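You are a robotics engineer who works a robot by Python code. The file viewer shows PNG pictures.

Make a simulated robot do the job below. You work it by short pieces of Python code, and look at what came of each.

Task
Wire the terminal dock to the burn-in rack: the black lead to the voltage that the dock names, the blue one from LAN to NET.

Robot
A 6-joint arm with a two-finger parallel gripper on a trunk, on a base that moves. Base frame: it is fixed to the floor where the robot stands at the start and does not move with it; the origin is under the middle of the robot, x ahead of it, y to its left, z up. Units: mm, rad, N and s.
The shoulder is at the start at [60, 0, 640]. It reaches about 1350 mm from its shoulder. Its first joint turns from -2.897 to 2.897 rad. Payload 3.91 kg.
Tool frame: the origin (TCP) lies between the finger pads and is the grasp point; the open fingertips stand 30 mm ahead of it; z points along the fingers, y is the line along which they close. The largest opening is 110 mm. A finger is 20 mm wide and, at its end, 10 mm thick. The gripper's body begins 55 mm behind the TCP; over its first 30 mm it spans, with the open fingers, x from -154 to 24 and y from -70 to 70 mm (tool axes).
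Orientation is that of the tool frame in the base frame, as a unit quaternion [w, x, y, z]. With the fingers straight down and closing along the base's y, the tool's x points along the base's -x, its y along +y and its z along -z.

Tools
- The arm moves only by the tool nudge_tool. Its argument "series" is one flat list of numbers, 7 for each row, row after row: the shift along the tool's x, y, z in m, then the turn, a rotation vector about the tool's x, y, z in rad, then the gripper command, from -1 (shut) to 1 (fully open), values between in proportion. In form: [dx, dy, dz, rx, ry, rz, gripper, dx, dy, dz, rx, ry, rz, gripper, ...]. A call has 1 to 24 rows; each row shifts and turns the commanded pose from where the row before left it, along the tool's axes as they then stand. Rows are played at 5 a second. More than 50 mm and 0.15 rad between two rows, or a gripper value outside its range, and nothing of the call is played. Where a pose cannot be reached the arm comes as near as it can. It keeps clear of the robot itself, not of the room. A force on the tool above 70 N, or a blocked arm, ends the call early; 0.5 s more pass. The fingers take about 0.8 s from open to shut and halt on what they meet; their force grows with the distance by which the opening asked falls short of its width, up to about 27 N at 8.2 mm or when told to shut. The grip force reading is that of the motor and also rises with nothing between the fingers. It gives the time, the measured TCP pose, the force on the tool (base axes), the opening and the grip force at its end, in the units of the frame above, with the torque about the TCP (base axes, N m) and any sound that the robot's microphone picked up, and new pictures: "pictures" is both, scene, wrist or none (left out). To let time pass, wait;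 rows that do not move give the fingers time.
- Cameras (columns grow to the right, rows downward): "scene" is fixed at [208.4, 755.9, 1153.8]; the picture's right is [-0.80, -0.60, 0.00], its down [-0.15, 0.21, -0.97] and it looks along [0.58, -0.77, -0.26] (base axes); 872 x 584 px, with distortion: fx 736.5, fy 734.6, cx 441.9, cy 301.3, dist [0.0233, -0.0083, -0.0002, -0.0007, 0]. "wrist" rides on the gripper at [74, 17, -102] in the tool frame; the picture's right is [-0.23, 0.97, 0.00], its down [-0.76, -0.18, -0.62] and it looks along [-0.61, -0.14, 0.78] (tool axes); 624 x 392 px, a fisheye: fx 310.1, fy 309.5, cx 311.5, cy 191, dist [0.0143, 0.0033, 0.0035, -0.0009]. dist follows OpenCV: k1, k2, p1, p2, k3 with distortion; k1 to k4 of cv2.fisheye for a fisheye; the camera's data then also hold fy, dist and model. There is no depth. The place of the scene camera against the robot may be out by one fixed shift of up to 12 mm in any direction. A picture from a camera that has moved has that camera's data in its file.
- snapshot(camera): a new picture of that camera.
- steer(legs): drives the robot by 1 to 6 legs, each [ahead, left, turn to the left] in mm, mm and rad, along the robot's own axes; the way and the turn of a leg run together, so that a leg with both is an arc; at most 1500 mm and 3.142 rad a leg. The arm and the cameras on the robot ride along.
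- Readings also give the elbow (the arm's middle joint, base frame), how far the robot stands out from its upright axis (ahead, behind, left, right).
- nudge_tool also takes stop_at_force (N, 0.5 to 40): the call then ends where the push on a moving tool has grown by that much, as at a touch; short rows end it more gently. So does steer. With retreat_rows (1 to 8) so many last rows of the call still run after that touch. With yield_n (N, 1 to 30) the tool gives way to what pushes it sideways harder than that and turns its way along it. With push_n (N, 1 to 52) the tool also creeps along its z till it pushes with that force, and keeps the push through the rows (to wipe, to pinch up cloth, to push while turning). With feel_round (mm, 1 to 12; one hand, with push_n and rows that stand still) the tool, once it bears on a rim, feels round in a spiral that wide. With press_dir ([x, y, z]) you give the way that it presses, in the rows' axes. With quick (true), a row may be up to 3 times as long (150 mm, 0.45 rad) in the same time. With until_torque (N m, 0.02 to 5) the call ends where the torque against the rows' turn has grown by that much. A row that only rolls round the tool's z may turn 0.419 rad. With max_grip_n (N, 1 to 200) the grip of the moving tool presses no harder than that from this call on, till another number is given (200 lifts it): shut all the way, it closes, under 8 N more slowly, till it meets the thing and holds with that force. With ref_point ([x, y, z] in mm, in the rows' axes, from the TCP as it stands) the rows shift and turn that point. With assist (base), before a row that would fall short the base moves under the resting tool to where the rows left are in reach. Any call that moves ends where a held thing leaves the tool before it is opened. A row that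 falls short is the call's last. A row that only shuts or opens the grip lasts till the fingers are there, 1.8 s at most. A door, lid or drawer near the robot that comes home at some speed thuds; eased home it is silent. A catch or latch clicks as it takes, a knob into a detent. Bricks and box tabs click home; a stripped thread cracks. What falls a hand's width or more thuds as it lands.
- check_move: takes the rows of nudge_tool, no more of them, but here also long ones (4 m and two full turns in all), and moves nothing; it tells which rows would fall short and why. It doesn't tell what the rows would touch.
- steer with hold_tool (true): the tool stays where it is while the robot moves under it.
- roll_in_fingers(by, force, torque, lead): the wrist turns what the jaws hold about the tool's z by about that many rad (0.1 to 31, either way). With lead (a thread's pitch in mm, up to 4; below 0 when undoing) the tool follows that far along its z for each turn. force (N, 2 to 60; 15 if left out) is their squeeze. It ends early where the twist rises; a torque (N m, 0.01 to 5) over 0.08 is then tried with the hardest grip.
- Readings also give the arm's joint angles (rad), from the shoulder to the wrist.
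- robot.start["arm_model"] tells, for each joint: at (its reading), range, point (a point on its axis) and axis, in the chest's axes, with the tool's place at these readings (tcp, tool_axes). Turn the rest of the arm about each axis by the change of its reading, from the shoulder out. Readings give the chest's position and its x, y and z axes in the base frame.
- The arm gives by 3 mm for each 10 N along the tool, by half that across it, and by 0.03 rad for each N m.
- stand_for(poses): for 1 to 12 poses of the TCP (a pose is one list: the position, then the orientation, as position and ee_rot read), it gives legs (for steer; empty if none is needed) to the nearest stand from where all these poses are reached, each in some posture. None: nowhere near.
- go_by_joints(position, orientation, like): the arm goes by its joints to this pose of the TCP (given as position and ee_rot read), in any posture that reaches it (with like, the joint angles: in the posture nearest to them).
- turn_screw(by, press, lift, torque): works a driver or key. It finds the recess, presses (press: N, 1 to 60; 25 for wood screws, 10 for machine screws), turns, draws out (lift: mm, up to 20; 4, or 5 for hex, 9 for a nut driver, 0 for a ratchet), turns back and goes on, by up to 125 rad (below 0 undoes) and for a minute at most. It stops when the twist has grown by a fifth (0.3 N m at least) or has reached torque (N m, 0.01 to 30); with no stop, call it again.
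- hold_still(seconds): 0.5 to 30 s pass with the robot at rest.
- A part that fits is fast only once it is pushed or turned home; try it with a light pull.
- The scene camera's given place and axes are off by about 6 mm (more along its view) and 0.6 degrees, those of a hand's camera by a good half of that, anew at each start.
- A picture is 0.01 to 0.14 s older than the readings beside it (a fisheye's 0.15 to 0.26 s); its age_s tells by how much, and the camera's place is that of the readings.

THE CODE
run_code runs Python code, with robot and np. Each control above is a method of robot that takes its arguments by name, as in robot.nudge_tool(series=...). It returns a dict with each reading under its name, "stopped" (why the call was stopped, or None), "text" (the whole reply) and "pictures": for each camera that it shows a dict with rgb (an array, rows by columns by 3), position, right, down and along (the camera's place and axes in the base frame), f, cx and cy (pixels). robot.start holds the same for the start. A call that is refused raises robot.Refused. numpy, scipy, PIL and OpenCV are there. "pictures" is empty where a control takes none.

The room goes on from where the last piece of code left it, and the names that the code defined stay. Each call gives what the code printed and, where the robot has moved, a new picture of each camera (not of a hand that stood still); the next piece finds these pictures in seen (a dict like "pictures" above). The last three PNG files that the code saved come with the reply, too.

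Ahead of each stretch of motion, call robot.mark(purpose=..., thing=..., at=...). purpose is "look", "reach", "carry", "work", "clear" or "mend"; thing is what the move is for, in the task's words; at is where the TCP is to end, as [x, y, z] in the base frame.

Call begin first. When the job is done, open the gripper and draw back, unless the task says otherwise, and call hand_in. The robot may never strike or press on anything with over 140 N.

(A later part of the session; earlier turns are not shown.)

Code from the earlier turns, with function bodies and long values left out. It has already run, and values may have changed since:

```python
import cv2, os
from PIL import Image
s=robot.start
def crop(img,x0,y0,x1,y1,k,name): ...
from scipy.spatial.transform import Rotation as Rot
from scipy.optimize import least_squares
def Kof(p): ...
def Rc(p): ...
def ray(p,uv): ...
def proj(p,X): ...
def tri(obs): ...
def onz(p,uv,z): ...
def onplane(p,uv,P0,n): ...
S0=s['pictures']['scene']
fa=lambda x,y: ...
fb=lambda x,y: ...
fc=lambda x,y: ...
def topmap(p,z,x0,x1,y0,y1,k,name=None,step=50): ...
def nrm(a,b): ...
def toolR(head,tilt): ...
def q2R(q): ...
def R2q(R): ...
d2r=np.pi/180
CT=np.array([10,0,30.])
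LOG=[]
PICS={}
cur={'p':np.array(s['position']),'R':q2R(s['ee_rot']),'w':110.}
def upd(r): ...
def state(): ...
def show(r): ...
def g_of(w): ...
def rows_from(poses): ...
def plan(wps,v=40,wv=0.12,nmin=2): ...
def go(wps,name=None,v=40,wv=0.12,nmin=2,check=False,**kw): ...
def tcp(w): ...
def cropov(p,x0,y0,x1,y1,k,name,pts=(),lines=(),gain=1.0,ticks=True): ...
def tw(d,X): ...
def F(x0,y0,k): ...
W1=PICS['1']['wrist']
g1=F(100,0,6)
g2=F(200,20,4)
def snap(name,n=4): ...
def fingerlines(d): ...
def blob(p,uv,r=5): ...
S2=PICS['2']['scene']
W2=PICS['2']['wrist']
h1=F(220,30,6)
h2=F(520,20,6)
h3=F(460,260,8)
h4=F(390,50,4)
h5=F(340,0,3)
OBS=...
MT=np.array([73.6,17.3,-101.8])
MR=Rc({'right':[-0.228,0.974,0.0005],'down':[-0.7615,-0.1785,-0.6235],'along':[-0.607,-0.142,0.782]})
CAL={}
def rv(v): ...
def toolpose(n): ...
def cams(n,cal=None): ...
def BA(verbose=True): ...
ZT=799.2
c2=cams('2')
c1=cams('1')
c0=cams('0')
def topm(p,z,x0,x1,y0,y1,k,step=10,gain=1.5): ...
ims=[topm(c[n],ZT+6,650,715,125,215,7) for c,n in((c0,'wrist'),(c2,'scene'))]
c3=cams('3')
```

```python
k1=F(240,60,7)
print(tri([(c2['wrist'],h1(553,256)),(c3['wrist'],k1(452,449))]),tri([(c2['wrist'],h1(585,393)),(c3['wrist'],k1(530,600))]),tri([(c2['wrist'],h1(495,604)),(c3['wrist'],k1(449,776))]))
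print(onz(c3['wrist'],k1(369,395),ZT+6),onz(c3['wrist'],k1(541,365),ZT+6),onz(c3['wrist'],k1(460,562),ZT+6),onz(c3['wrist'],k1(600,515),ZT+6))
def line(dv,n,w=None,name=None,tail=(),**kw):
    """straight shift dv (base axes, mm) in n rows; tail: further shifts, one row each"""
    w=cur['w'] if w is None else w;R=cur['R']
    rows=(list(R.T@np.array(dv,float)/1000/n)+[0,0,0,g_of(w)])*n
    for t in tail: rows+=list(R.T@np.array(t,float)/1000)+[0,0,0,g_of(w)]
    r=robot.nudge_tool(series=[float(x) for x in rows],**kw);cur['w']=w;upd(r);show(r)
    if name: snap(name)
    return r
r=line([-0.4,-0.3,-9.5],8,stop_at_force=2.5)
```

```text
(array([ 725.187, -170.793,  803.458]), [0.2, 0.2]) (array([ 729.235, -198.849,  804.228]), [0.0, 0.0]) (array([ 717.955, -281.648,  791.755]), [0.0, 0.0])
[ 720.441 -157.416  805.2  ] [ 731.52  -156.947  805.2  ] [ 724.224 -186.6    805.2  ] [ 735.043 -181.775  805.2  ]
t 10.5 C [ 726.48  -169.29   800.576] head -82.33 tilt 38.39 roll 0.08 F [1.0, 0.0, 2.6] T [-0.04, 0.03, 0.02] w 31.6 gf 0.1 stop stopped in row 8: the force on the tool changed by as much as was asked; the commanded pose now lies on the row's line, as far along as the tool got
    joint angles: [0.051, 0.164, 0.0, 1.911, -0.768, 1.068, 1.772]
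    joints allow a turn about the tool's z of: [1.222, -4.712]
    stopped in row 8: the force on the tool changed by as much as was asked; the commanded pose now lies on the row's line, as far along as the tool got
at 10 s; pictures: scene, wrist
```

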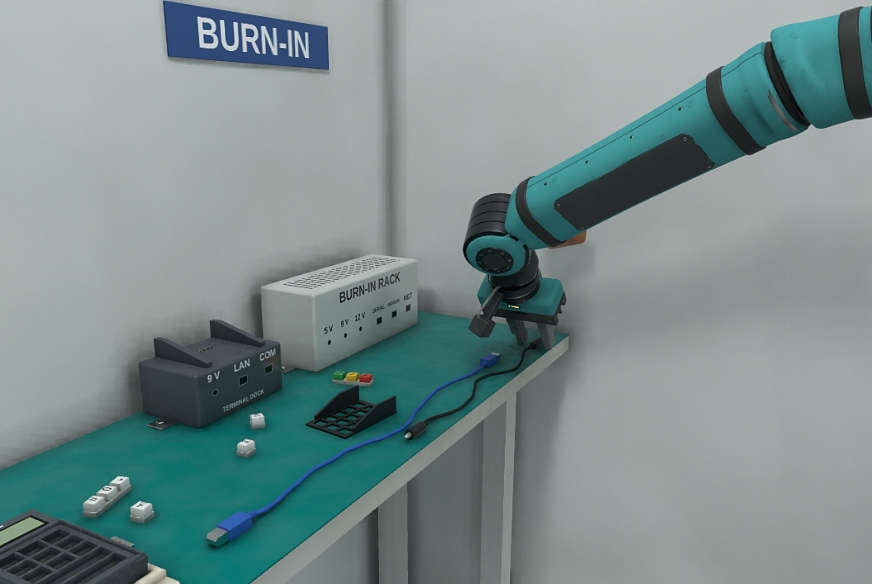

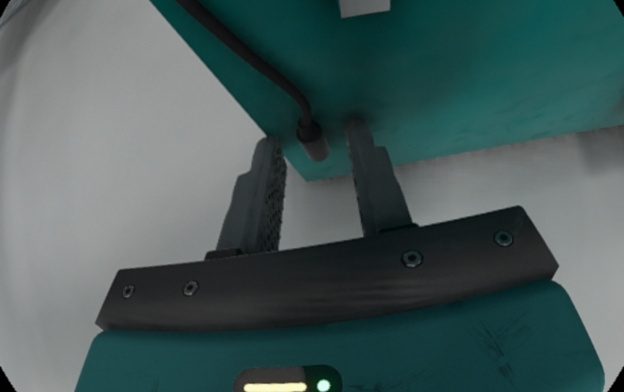

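```python
d=snap('4');c4=cams('4')
for n in '01234':
    e=PICS[n];print(e['R'].T@(e['wrist']['position']-e['p']),Rot.from_matrix(e['R'].T@Rc(e['wrist'])@MR.T).as_rotvec()*1000,e['wrist']['age_s'])
print(seen['wrist']['position'],d['wrist']['position'])
AM=s['arm_model']
def FK(q,r):
    p=np.array(AM['tcp'],float);R=np.array(AM['tool_axes'],float).T
    for i in range(6,-1,-1):
        a=np.array(AM['axis'][i],float)
        if not a.any(): continue
        M=rv(a/np.linalg.norm(a)*(q[i]-AM['at'][i]));o=np.array(AM['point'][i]);p=o+M@(p-o);R=M@R
    A=np.array(r['chest axes']).T;return np.array(r['chest position'])+A@p,A@R
for r_ in [s]+LOG:
    p,R=FK(r_['joint angles'],r_);print(p-r_['position'],Rot.from_matrix(R@q2R(r_['ee_rot']).T).as_rotvec()*1000)
cropov(c4['wrist'],240,60,400,200,7,'a.png',lines=fingerlines(c4),gain=1.8,pts=[CAL['P']['corner'],[724.213,-160.144,811.2],[727.957,-187.392,811.2]])
cropov(c4['scene'],460,280,590,380,8,'c.png',lines=fingerlines(c4),gain=1.3);
```

```text
[  74.    18.3 -102.1] [ 0.405  1.236 -0.366] 0.214
[  73.09    16.733 -100.778] [ 1.122 -1.127  0.12 ] 0.222
[  73.63    17.184 -102.119] [-0.799 -0.914  1.298] 0.204
[  74.353   18.164 -101.173] [-1.6    1.481 -3.137] 0.191
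[  74.704   15.924 -100.497] [-1.078  2.639 -3.893] 0.206
[724.6 -36.6 862.7] [724.6 -36.6 862.7]
[-3.415 -1.176  1.704] [-0.291  0.322 -0.052]
[-2.651 -1.944  1.269] [ 0.525  0.003 -2.562]
[-2.353 -1.307  2.654] [ 0.901 -1.06  -0.553]
[-2.291 -1.883  2.027] [ 2.991 -1.763  1.07 ]
[-3.764 -0.862  1.303] [ 3.19  -1.135  0.468]
at 10 s; pictures: a.png, c.png
```

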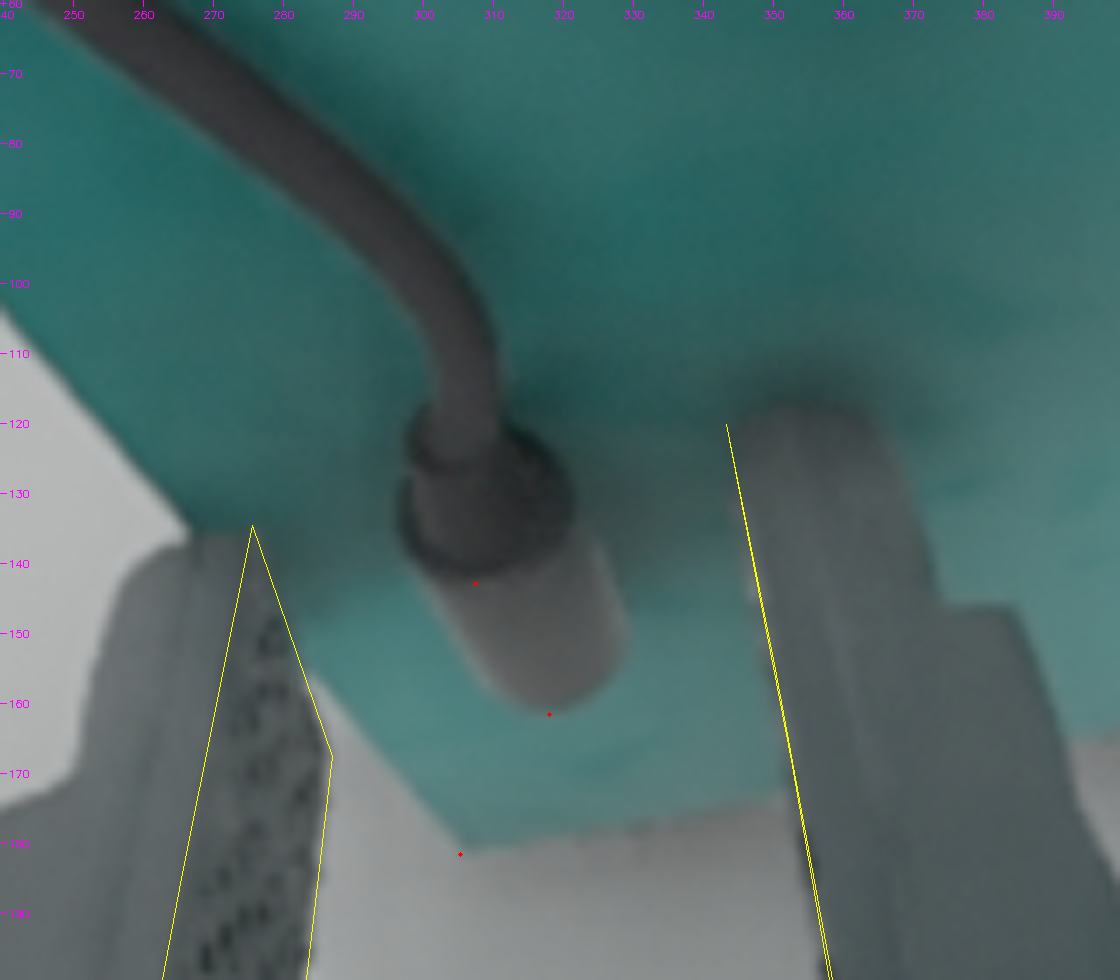

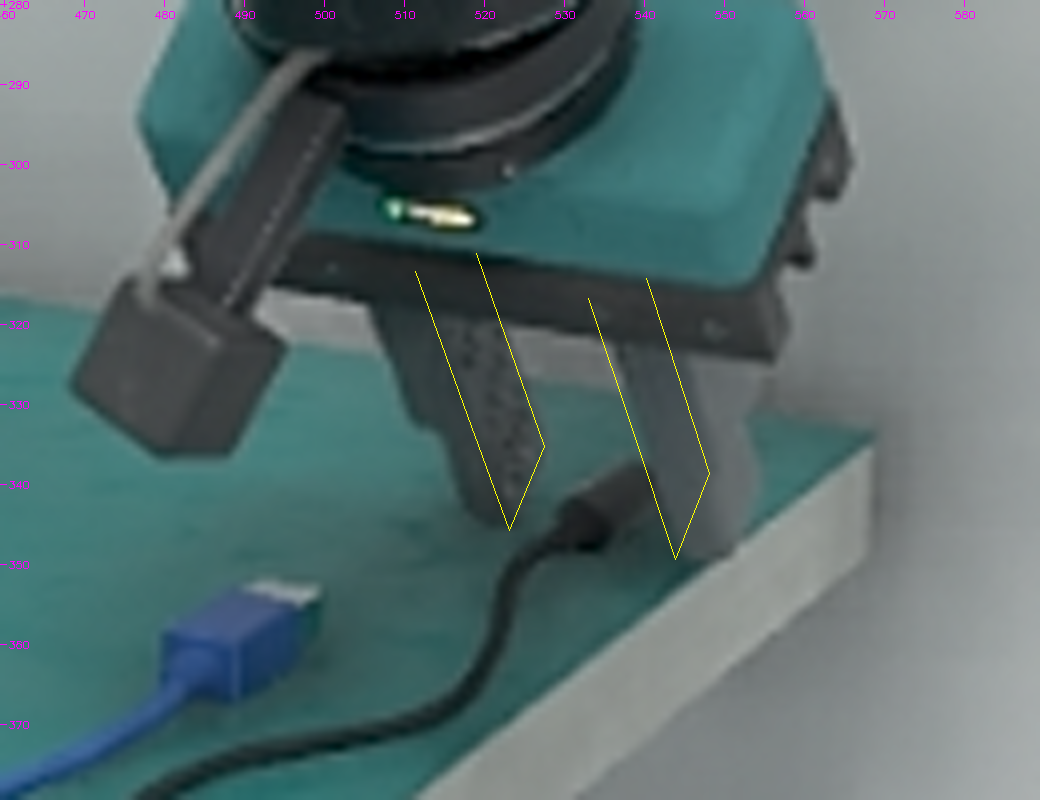

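```python
def grip(w,dv=(0,0,0),name=None,n=1,**kw):
    R=cur['R'];rows=list(R.T@np.array(dv,float)/1000)+[0,0,0,g_of(w)]+[0,0,0,0,0,0,g_of(w)]*n
    r=robot.nudge_tool(series=[float(x) for x in rows],**kw);cur['w']=w;upd(r);show(r)
    if name: snap(name)
    return r
r=grip(0,dv=[-0.2,1.3,0.8],name='5',n=2)
c5=cams('5')
cropov(c5['wrist'],260,80,380,200,9,'a.png',lines=fingerlines(c5),gain=1.8,pts=[CAL['P']['corner'],[724.213,-160.144,811.2],[727.957,-187.392,811.2]]);
```

```text
t 11.1 C [ 725.535 -168.167  800.865] head -82.28 tilt 38.33 roll -0.02 F [-0.5, -0.2, 0.2] T [-0.02, 0.01, 0.02] w 11.0 gf 26.9 stop None
    mean force: [-0.02, 0.1, 0.03]
    joint angles: [0.049, 0.164, 0.0, 1.909, -0.766, 1.07, 1.77]
    joints allow a turn about the tool's z of: [1.222, -4.712]
at 11 s; pictures: scene, wrist, a.png
```

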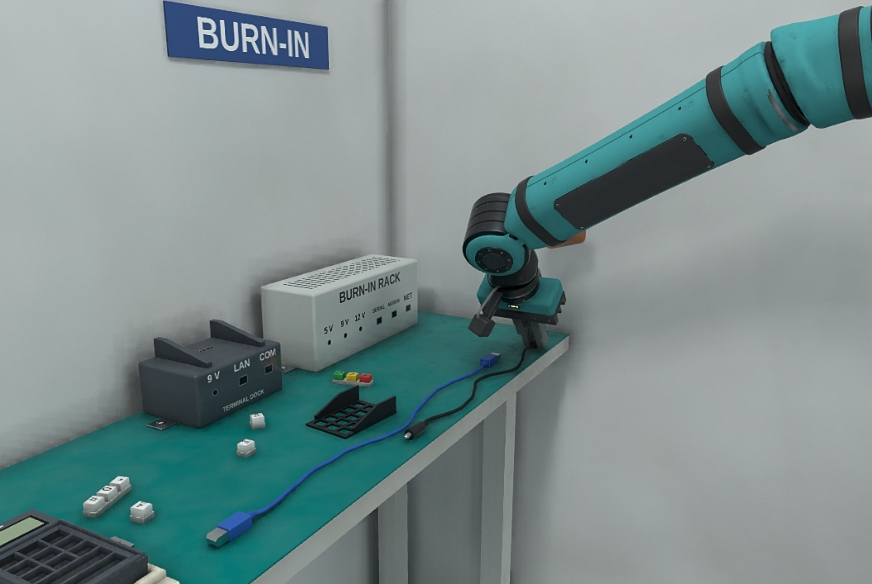

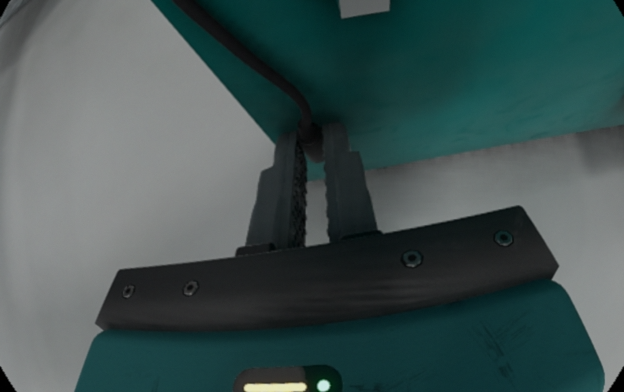

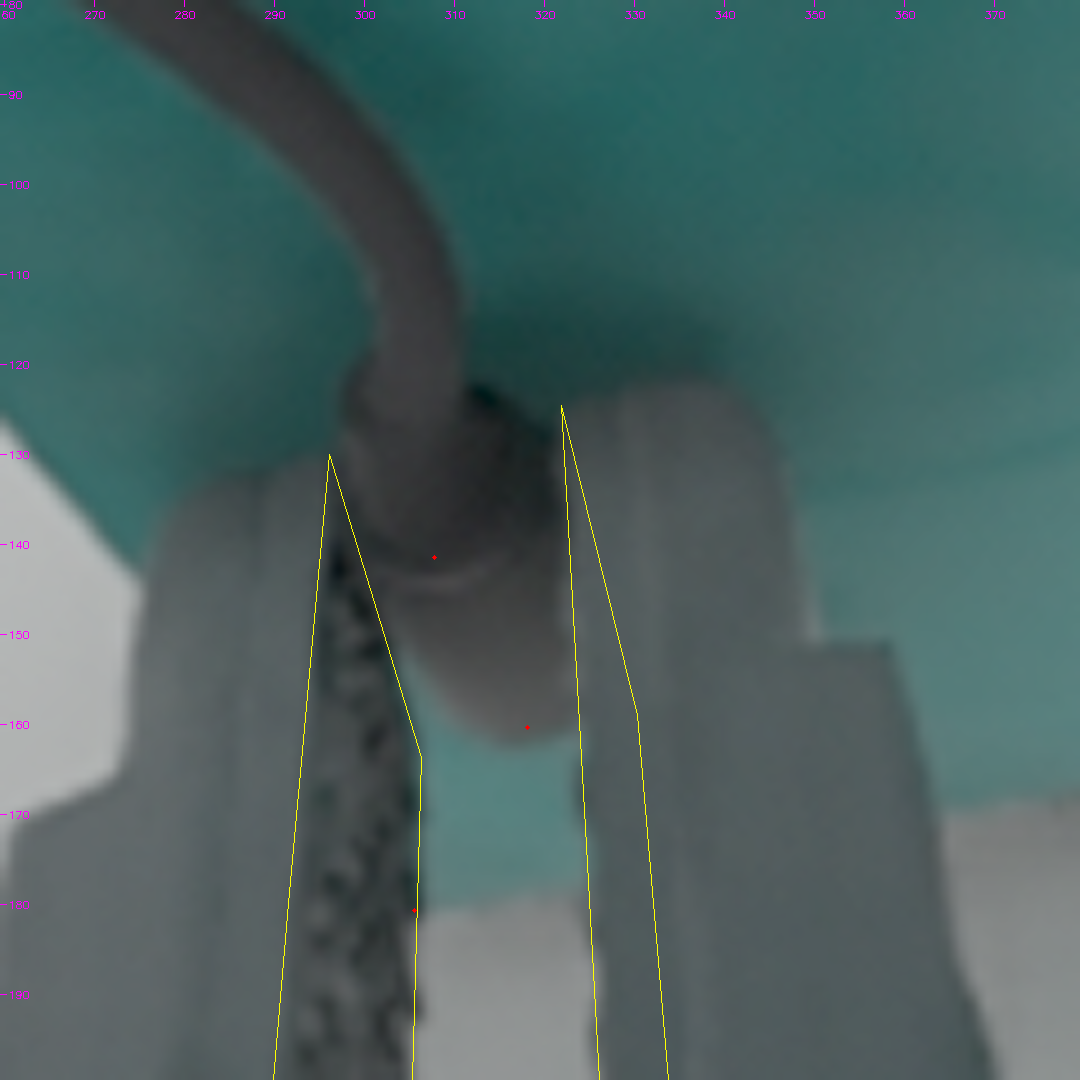

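```python
def go(wps,name=None,v=40,wv=0.12,nmin=2,check=False,settle=2,**kw):
    ps=plan(wps,v,wv,nmin);ps=ps+[ps[-1]]*settle;rows=rows_from(ps);assert len(ps)<=24,len(ps)
    if check: print(len(ps),robot.check_move(series=rows)['text']);return
    r=robot.nudge_tool(series=rows,**kw);cur['w']=ps[-1][2];upd(r);show(r)
    if name: snap(name)
    return r
HD=7.9;N=np.array([np.cos(HD*d2r),np.sin(HD*d2r),0]);LT=np.array([-N[1],N[0],0]);UP=np.array([0,0,1.])
P9=CAL['P']['r9']
pre=P9-52*N+[0,0,-4]
wp=[[730,-152,842,-79,38.3,0],[775,-80,882,-45,38.3,0],[830,5,858,-5,38.3,0],list(pre)+[HD,38.3,0]]
go(wp,v=24,check=True)
robot.mark(purpose='carry',thing='black lead, plug for the rack 9 V socket',at=tcp(list(P9-20*N-5*UP)+[HD,38.3]))
r=go(wp,'6',v=24)
c6=cams('6')
socks=[CAL['P'][k] for k in('r5','r9','r12','ser','mod','NET','d9','LAN','COM')]
cropov(c6['wrist'],200,70,440,230,6,'a.png',lines=fingerlines(c6),gain=1.6,pts=socks)
cropov(c6['scene'],310,290,420,380,10,'b.png',lines=fingerlines(c6),gain=1.4,pts=socks);
```

```text
19 every row is in reach
t 15.1 C [859.478  31.979 833.349] head 7.62 tilt 38.77 roll 0.24 F [0.3, 0.2, 0.4] T [0.0, -0.01, 0.0] w 11.0 gf 26.8 stop None
    mean force: [0.31, 0.64, -0.22]
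    joint angles: [-0.019, 0.166, 0.0, 1.845, 0.171, 0.461, -0.243]
    joints allow a turn about the tool's z of: [3.142, -2.793]
at 15 s; pictures: scene, wrist, a.png, b.png
```

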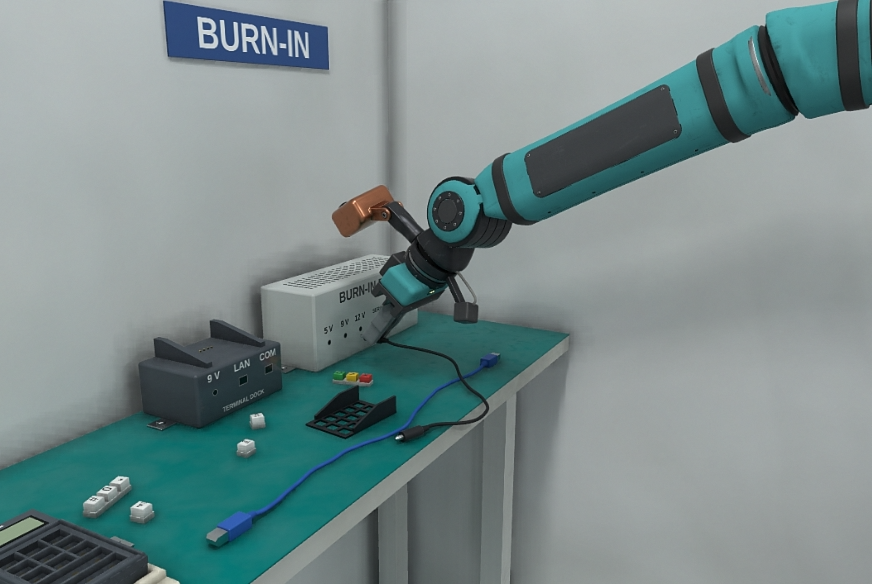

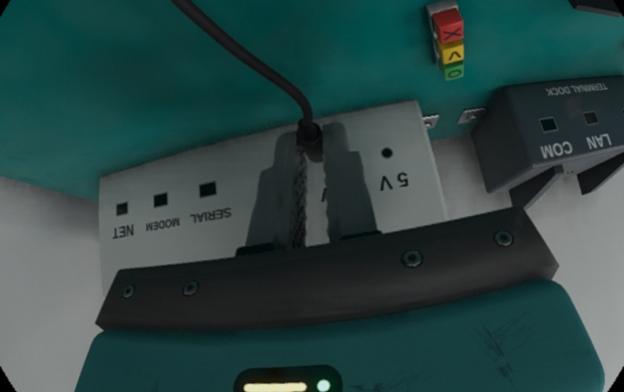

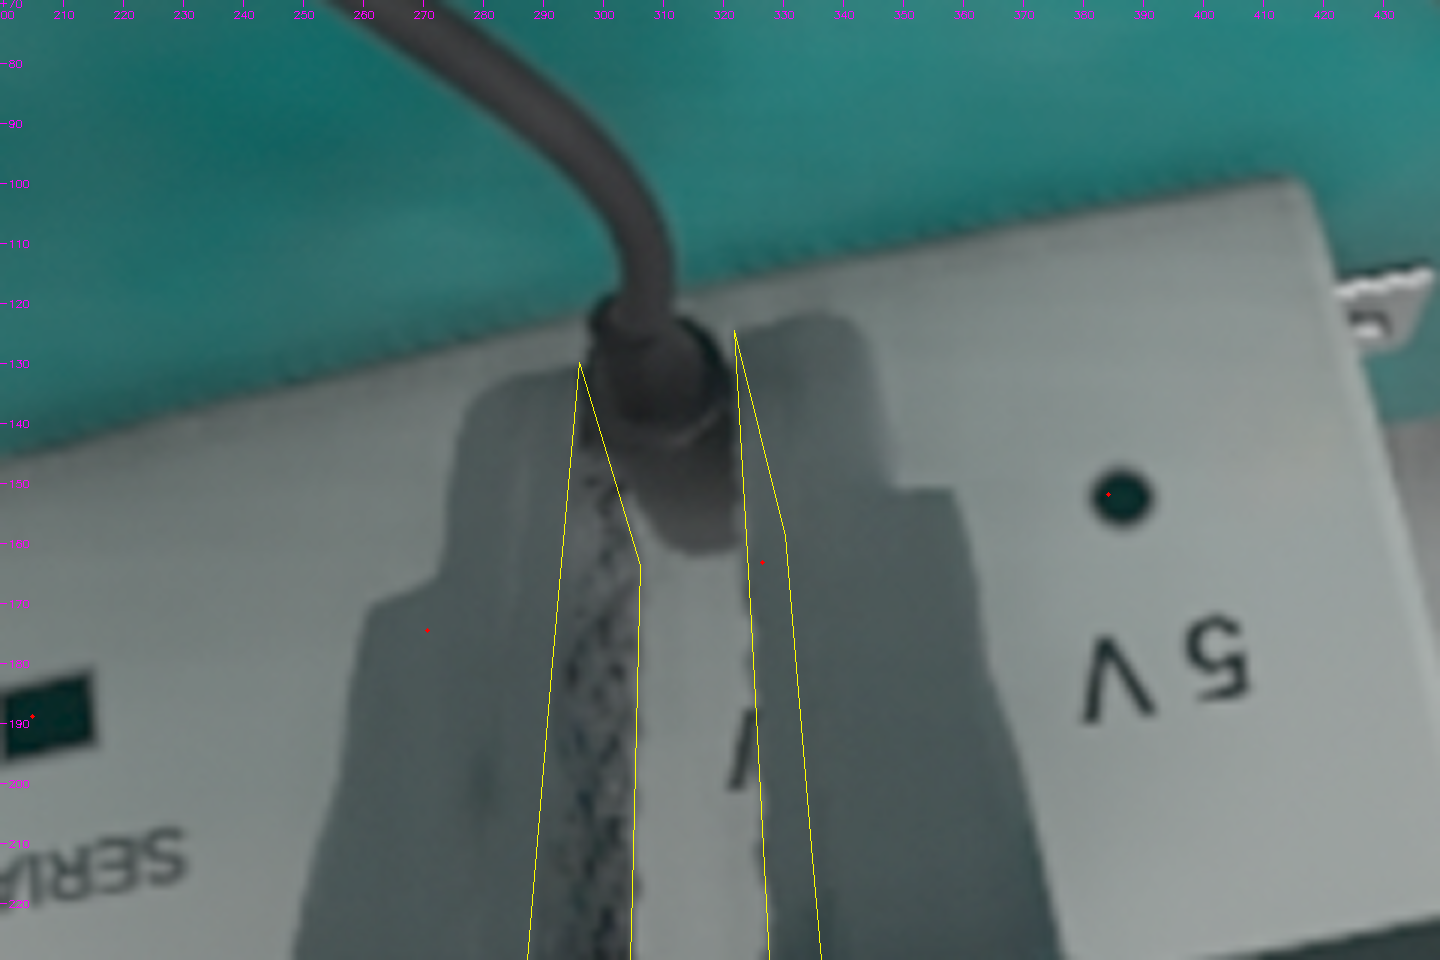

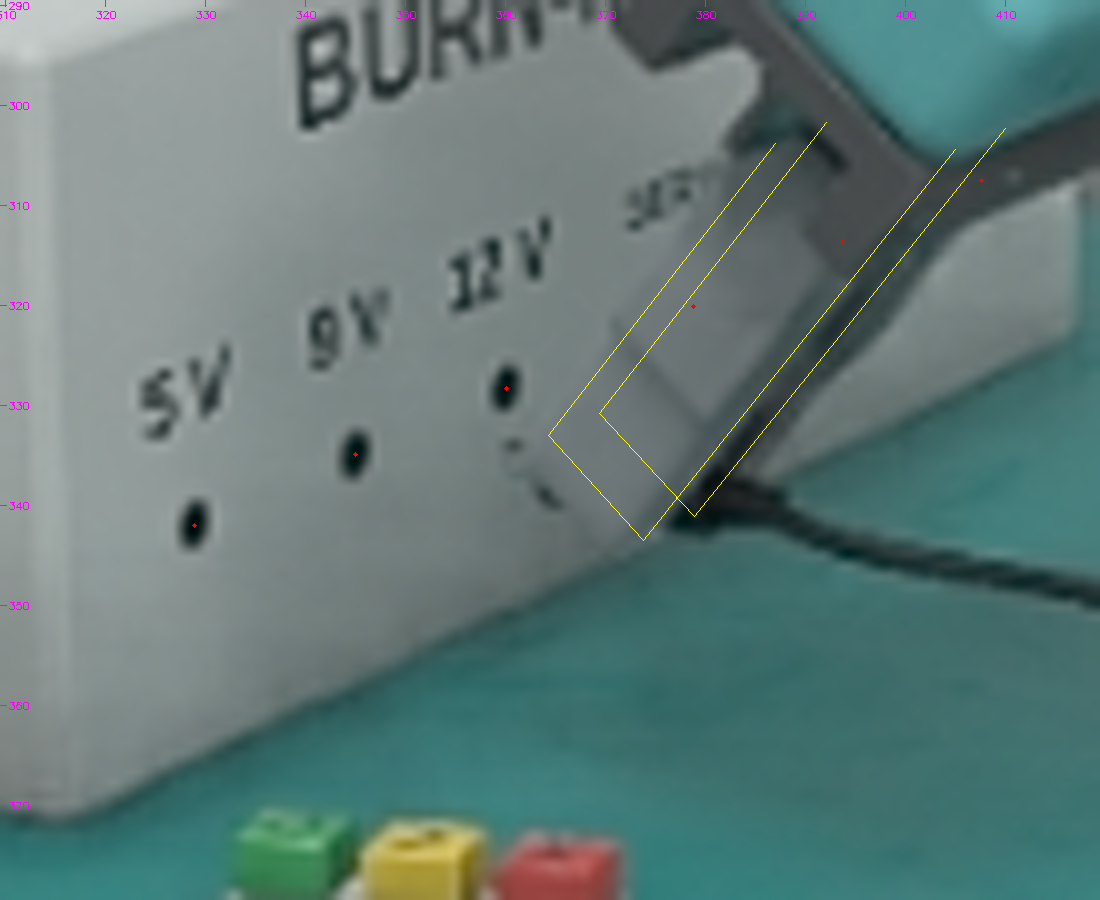

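```python
W6=PICS['6']['wrist']
for k,uv,rr in(('r5',(386.5,152),9),('ser',(207.5,189),13),('mod',(161,200),12),('NET',(122,209),11),('COM',(548,124),12),('LAN',(591,117),11)):
    b=blob(W6,uv,rr);print(k,b,proj(c6['wrist'],CAL['P'][k]));OBS.append(('6','wrist',k,b,.3 if k not in('LAN','COM') else .6))
m1=F(200,70,6);m2=F(260,80,9)
OBS+=[('4','wrist','corner',k1(460,852),.6),('4','wrist',('F',-1,10),k1(253,532),1.),('6','wrist',('F',-1,10),m1(582,366),1.),('6','wrist',('F',1,10),m1(733,333),1.)]
BA()
c6=cams('6');c5=cams('5');c4=cams('4')
def circ(c,ax,r,n=24):
    ax=ax/np.linalg.norm(ax);a=np.cross(ax,[0,0,1.]);a/=np.linalg.norm(a);b=np.cross(a,ax)
    return np.array([c+r*(np.cos(t)*a+np.sin(t)*b) for t in np.linspace(0,2*np.pi,n+1)])
def blk(sh,ax,L=26,r=5.8,pin=10): return [circ(sh,ax,r),circ(sh-L*ax,ax,r),circ(sh+pin*ax,ax,2.75),circ(sh-(L+9)*ax,ax,3)]
def held(c,fw,up,tilt,lat=0):
    a=tilt*d2r;f=np.array([-np.cos(a),0,np.sin(a)]);u=np.array([-np.sin(a),0,-np.cos(a)])
    return tw(c,CT+fw*f+up*u+[0,lat,0]),c['R']@f
sh,ax=held(c6,19.5,5.3,38.3)
cropov(c6['wrist'],280,105,350,175,14,'a.png',lines=blk(sh,ax),gain=2)
cropov(c6['scene'],340,315,400,355,20,'b.png',lines=blk(sh,ax),gain=1.2);
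cropov(c6['wrist'],500,90,624,170,10,'c.png',gain=1.6,pts=[CAL['P']['LAN'],CAL['P']['COM']]);
dd=CAL['P']['r9']-sh;print(dd@N,dd@LT,dd[2],ax)
```

```text
r5 (np.float64(386.4926948051948), np.float64(152.5039130645474)) [384.289 151.946]
ser (np.float64(207.37679583939928), np.float64(189.05592004444105)) [204.91  188.882]
mod (np.float64(160.26338746983106), np.float64(199.54809432823814)) [158.126 199.44 ]
NET (np.float64(121.62838436234819), np.float64(208.4022804908907)) [120.078 208.284]
COM (np.float64(548.0485727578341), np.float64(124.18551896986433)) [547.483 123.254]
LAN (np.float64(590.4892387944359), np.float64(117.45233771251932)) [590.275 116.487]
cost 12.1431321256944 scene [ 6.209 -1.112 -6.686 -0.007  0.005 -0.004] wrist [ 1.728 -0.486 -1.141  0.    -0.002  0.004] +- [0.398 0.325 0.597 0.001 0.002 0.001] f [ 0.837 -0.282]
COM [888.486 197.902 835.703] [0.835 0.612 0.768]
LAN [882.072 241.423 835.778] [0.837 0.658 0.777]
NET [ 933.51  -126.275  835.707] [1.314 0.998 0.697]
corner [ 717.65  -266.702  798.624] [0.503 1.878 0.931]
d9 [875.914 285.106 835.763] [0.945 0.702 0.796]
gc1 [730.507 229.236 801.738] [2.458 2.203 2.127]
gc2 [788.911 231.28  801.453] [2.887 2.342 2.211]
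mod [927.907 -85.177 835.703] [1.294 0.875 0.692]
r12 [915.499   4.575 835.686] [1.176 0.801 0.698]
r5 [905.255  77.776 835.711] [0.887 0.483 0.673]
r9 [910.337  41.151 835.687] [1.121 0.73  0.697]
red [820.257  98.104 813.622] [1.664 1.109 1.39 ]
scr [914.683 330.021 803.368] [1.786 1.043 1.356]
ser [922.12  -43.768 835.716] [1.18  0.676 0.686]
yel [837.049 105.668 814.167] [1.696 1.106 1.368]
32.47796582009786 2.281639050739944 -2.228110870582327 [0.991 0.134 0.008]
at 15 s; pictures: a.png, b.png, c.png
```

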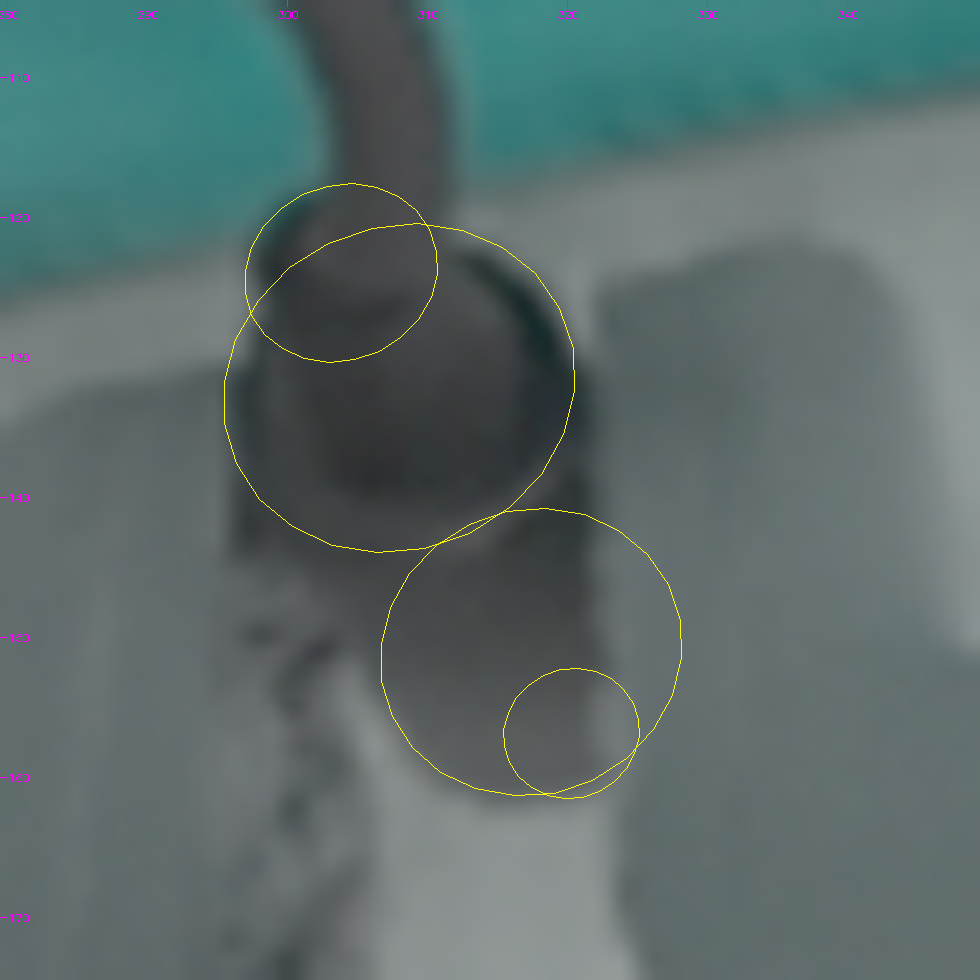

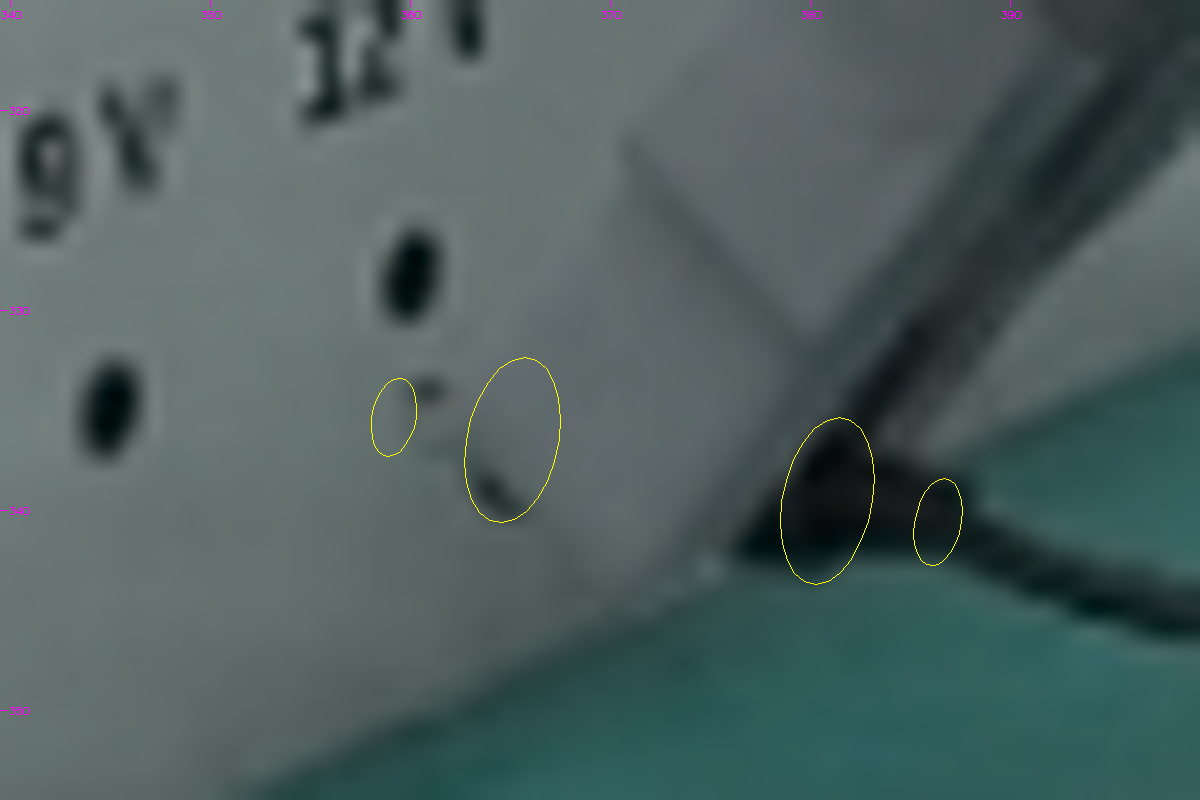

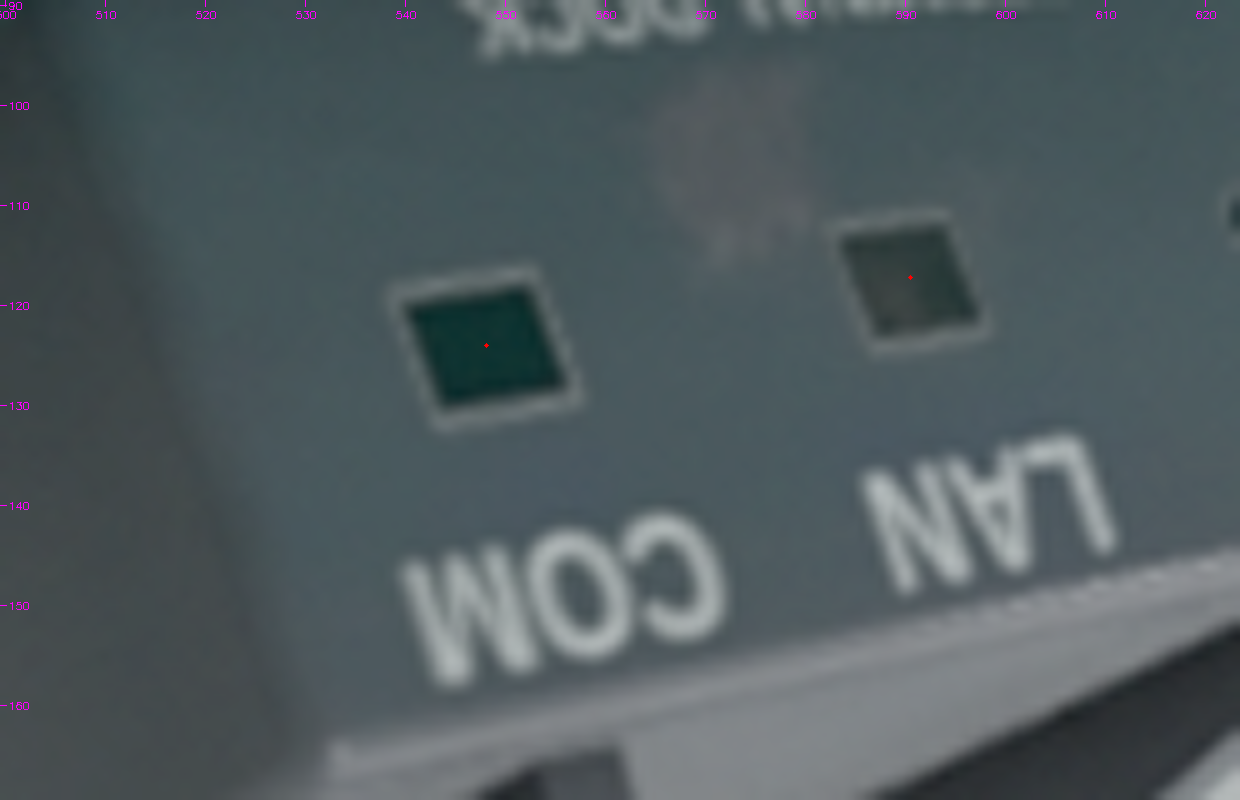

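```python
def step(dv,dh=0,dt=0,dr=0,n=3,name=None,w=None,about=None,settle=2,**kw):
    """shift dv (base) with small turns (deg: heading, tilt up, roll) about a point of the tool"""
    w=cur['w'] if w is None else w;about=CT if about is None else about
    p,R=cur['p'],cur['R'];_,h,_=state();f=np.array([np.cos(h*d2r),np.sin(h*d2r),0]);l=np.cross(UP,f)
    om=(dh*UP-dt*l+dr*f)*d2r;A=p+R@about;ps=[]
    for i in range(1,n+1):
        R2=rv(om*i/n)@R;ps.append((A+np.array(dv,float)*i/n-R2@about,R2,w))
    r=robot.nudge_tool(series=rows_from(ps+[ps[-1]]*settle),**kw);cur['w']=w;upd(r);show(r)
    if name: snap(name)
    return r
def addsock(n,keys):
    c=cams(n)
    for k in keys:
        X=CAL['P'][k];uv=proj(c['wrist'],X);dist=np.linalg.norm(X-c['wrist']['position'])
        rr=int((5.5 if k[0] in'rd' else 9.5)*310/dist)+2
        try:
            b=blob(c['wrist'],uv,rr);b=blob(c['wrist'],b,rr);print(k,np.array(b)-uv,end='; ');OBS.append((n,'wrist',k,b,.3))
        except Exception as e: print(k,'fail',end='; ')
    print()
r=step(19*N+2.2*LT-2.4*UP,dh=0.25,dt=-0.4,dr=-0.2,n=4,name='7')
addsock('7',['r5','ser','mod','NET','COM']);BA(False)
c7=cams('7');sh,ax=held(c7,19.5,5.5,38.3);dd=CAL['P']['r9']-sh;print(dd@N,dd@LT,dd[2],ax)
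cropov(c7['wrist'],170,70,440,230,5,'a.png',lines=blk(sh,ax),gain=1.7,pts=[CAL['P'][k] for k in('r5','r9','ser')])
cropov(c7['scene'],325,315,385,355,20,'b.png',lines=blk(sh,ax),gain=1.4);
```

```text
t 16.4 C [878.455  37.098 829.429] head 8.23 tilt 38.14 roll -0.05 F [-0.4, -0.1, 0.3] T [0.02, -0.01, -0.01] w 11.0 gf 26.6 stop None
    mean force: [0.47, 0.13, -0.27]
    joint angles: [-0.026, 0.199, 0.0, 1.805, 0.159, 0.478, -0.236]
    joints allow a turn about the tool's z of: [3.142, -2.793]
r5 [-0.556 -0.836]; ser [ 0.289 -0.676]; mod [ 0.388 -0.598]; NET [ 0.419 -0.561]; COM [-1.081 -0.834]; 
cost 13.438222194034513 scene [ 5.424 -0.421 -6.742 -0.007  0.006 -0.004] wrist [ 1.72  -0.519 -1.167  0.    -0.002  0.004] +- [0.376 0.322 0.558 0.001 0.002 0.001] f [ 0.844 -0.281]
13.953909484425461 -0.5433081133279305 0.8257584144348584 [ 0.99   0.144 -0.004]
at 16 s; pictures: scene, wrist, a.png, b.png
```

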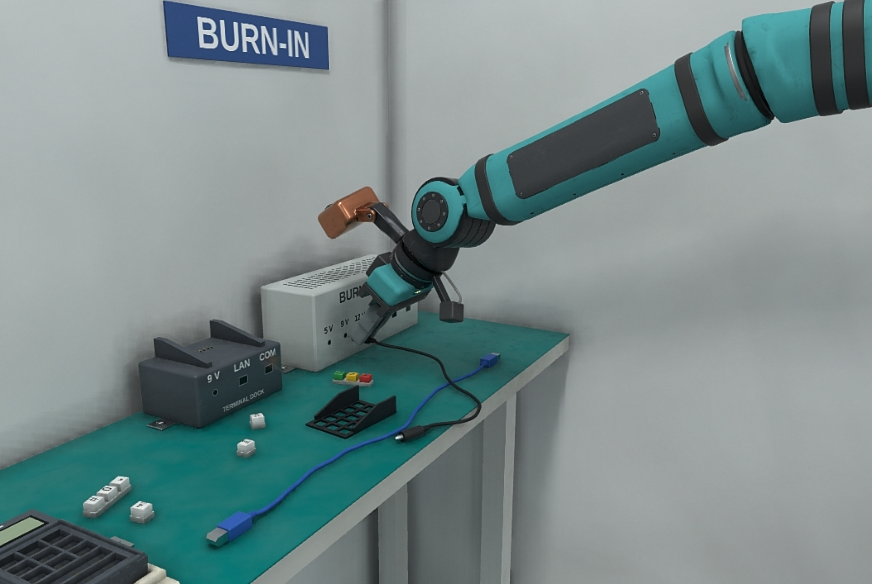

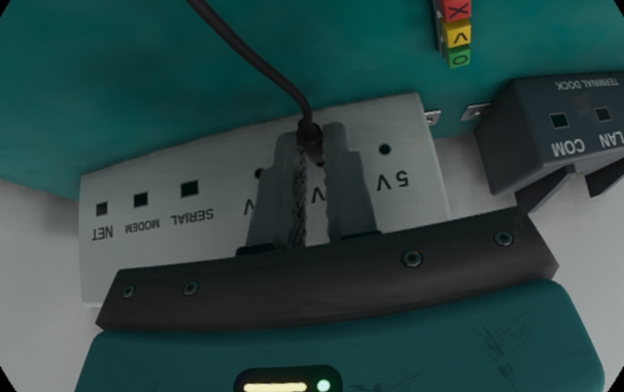

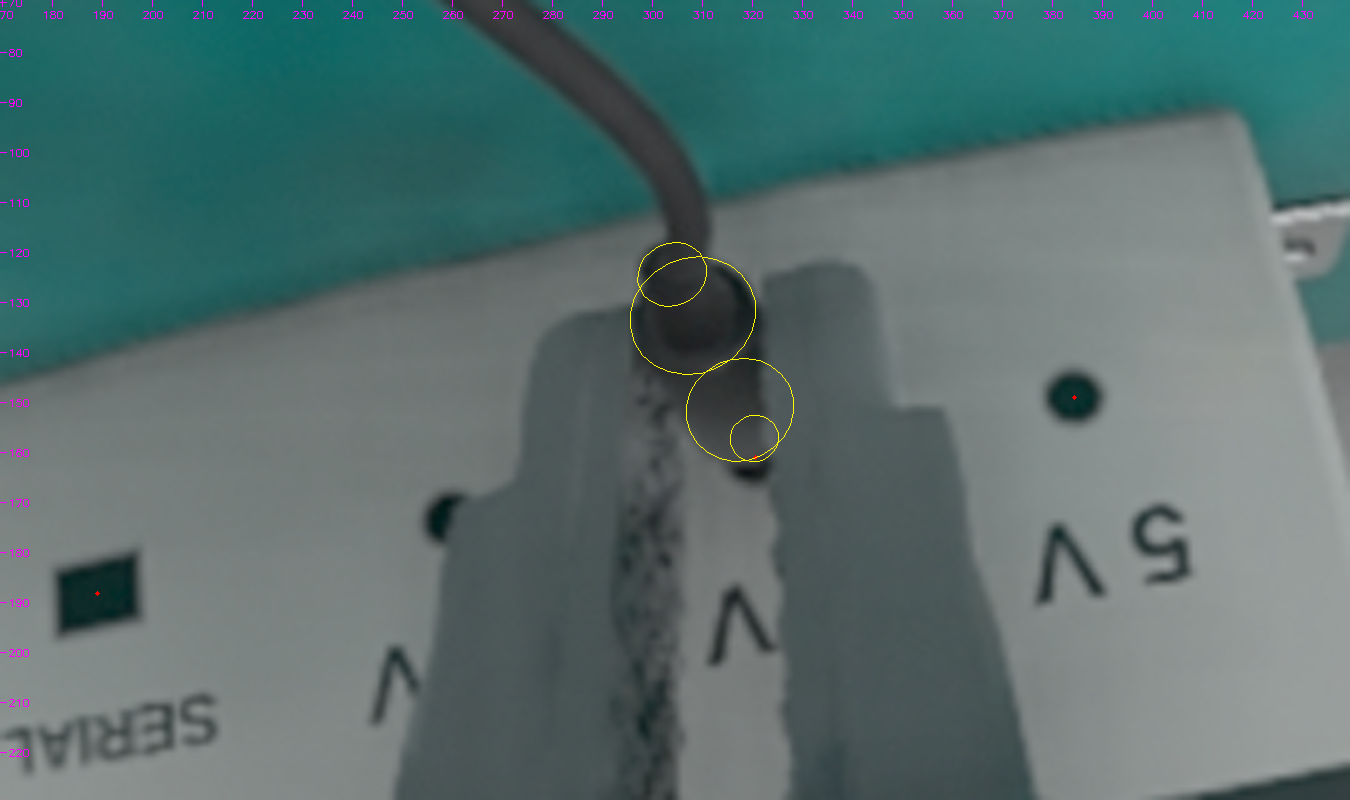

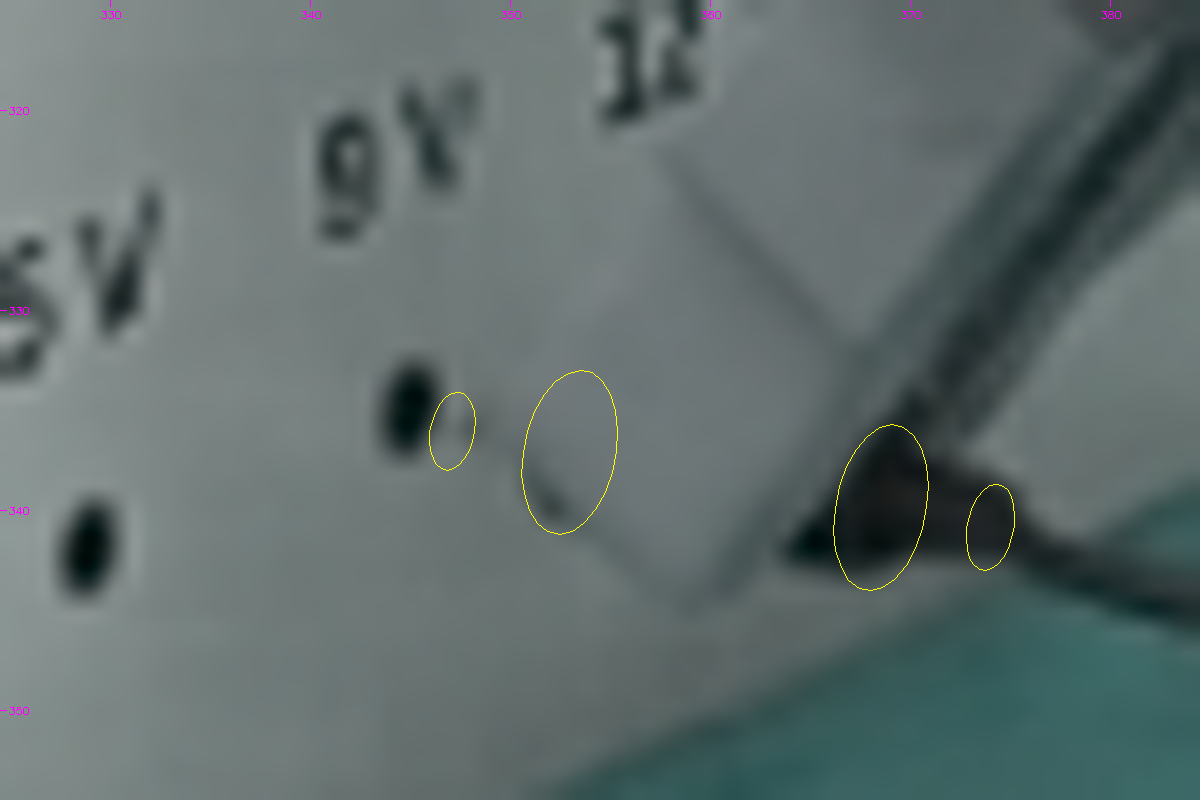

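```python
def seq(dvs,name=None,w=None,**kw):
    w=cur['w'] if w is None else w;R=cur['R'];rows=[]
    for t in dvs: rows+=list(R.T@np.array(t,float)/1000)+[0,0,0,g_of(w)]
    r=robot.nudge_tool(series=[float(x) for x in rows],**kw);cur['w']=w;upd(r);show(r)
    if name: snap(name)
    return r
Z3=np.zeros(3)
robot.mark(purpose='work',thing='black lead into the rack 9 V socket',at=tcp(list(CAL['P']['r9']-19.5*N-5.5*UP)+[HD,38.3]))
r=seq([1.5*N-0.5*LT+0.4*UP]+[1.5*N]*10,name='8',stop_at_force=8)
addsock('8',['r5','ser','mod','NET','COM']);BA(False)
c8=cams('8');sh,ax=held(c8,19.5,5.5,38.3);dd=CAL['P']['r9']-sh;print(dd@N,dd@LT,dd[2],ax)
cropov(c8['wrist'],230,90,410,210,7,'a.png',lines=blk(sh,ax),gain=1.7,pts=[CAL['P'][k] for k in('r5','r9','ser')])
cropov(c8['scene'],325,315,385,355,20,'b.png',lines=blk(sh,ax),gain=1.4);
```

```text
t 18.9 C [888.861  38.014 830.022] head 8.09 tilt 37.55 roll -0.08 F [2.2, -1.7, -0.7] T [-0.05, 0.02, -0.07] w 11.0 gf 26.9 stop stopped in row 10: the force on the tool changed by as much as was asked; the commanded pose now lies on the row's line, as far along as the tool got
    joint angles: [-0.028, 0.216, 0.0, 1.778, 0.145, 0.492, -0.218]
    joints allow a turn about the tool's z of: [3.142, -2.793]
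    stopped in row 10: the force on the tool changed by as much as was asked; the commanded pose now lies on the row's line, as far along as the tool got
r5 [0.284 0.387]; ser [0.5   0.561]; mod [0.379 0.576]; NET [0.3   0.617]; COM [0.066 0.191]; 
cost 14.030012451954128 scene [ 5.367 -0.32  -6.81  -0.007  0.005 -0.004] wrist [ 1.787 -0.538 -1.197 -0.    -0.002  0.004] +- [0.365 0.32  0.545 0.001 0.002 0.001] f [ 0.851 -0.284]
2.755910721354171 -0.09686288832005366 0.5922441543397099 [ 0.99   0.14  -0.013]
at 19 s; pictures: scene, wrist, a.png, b.png
```

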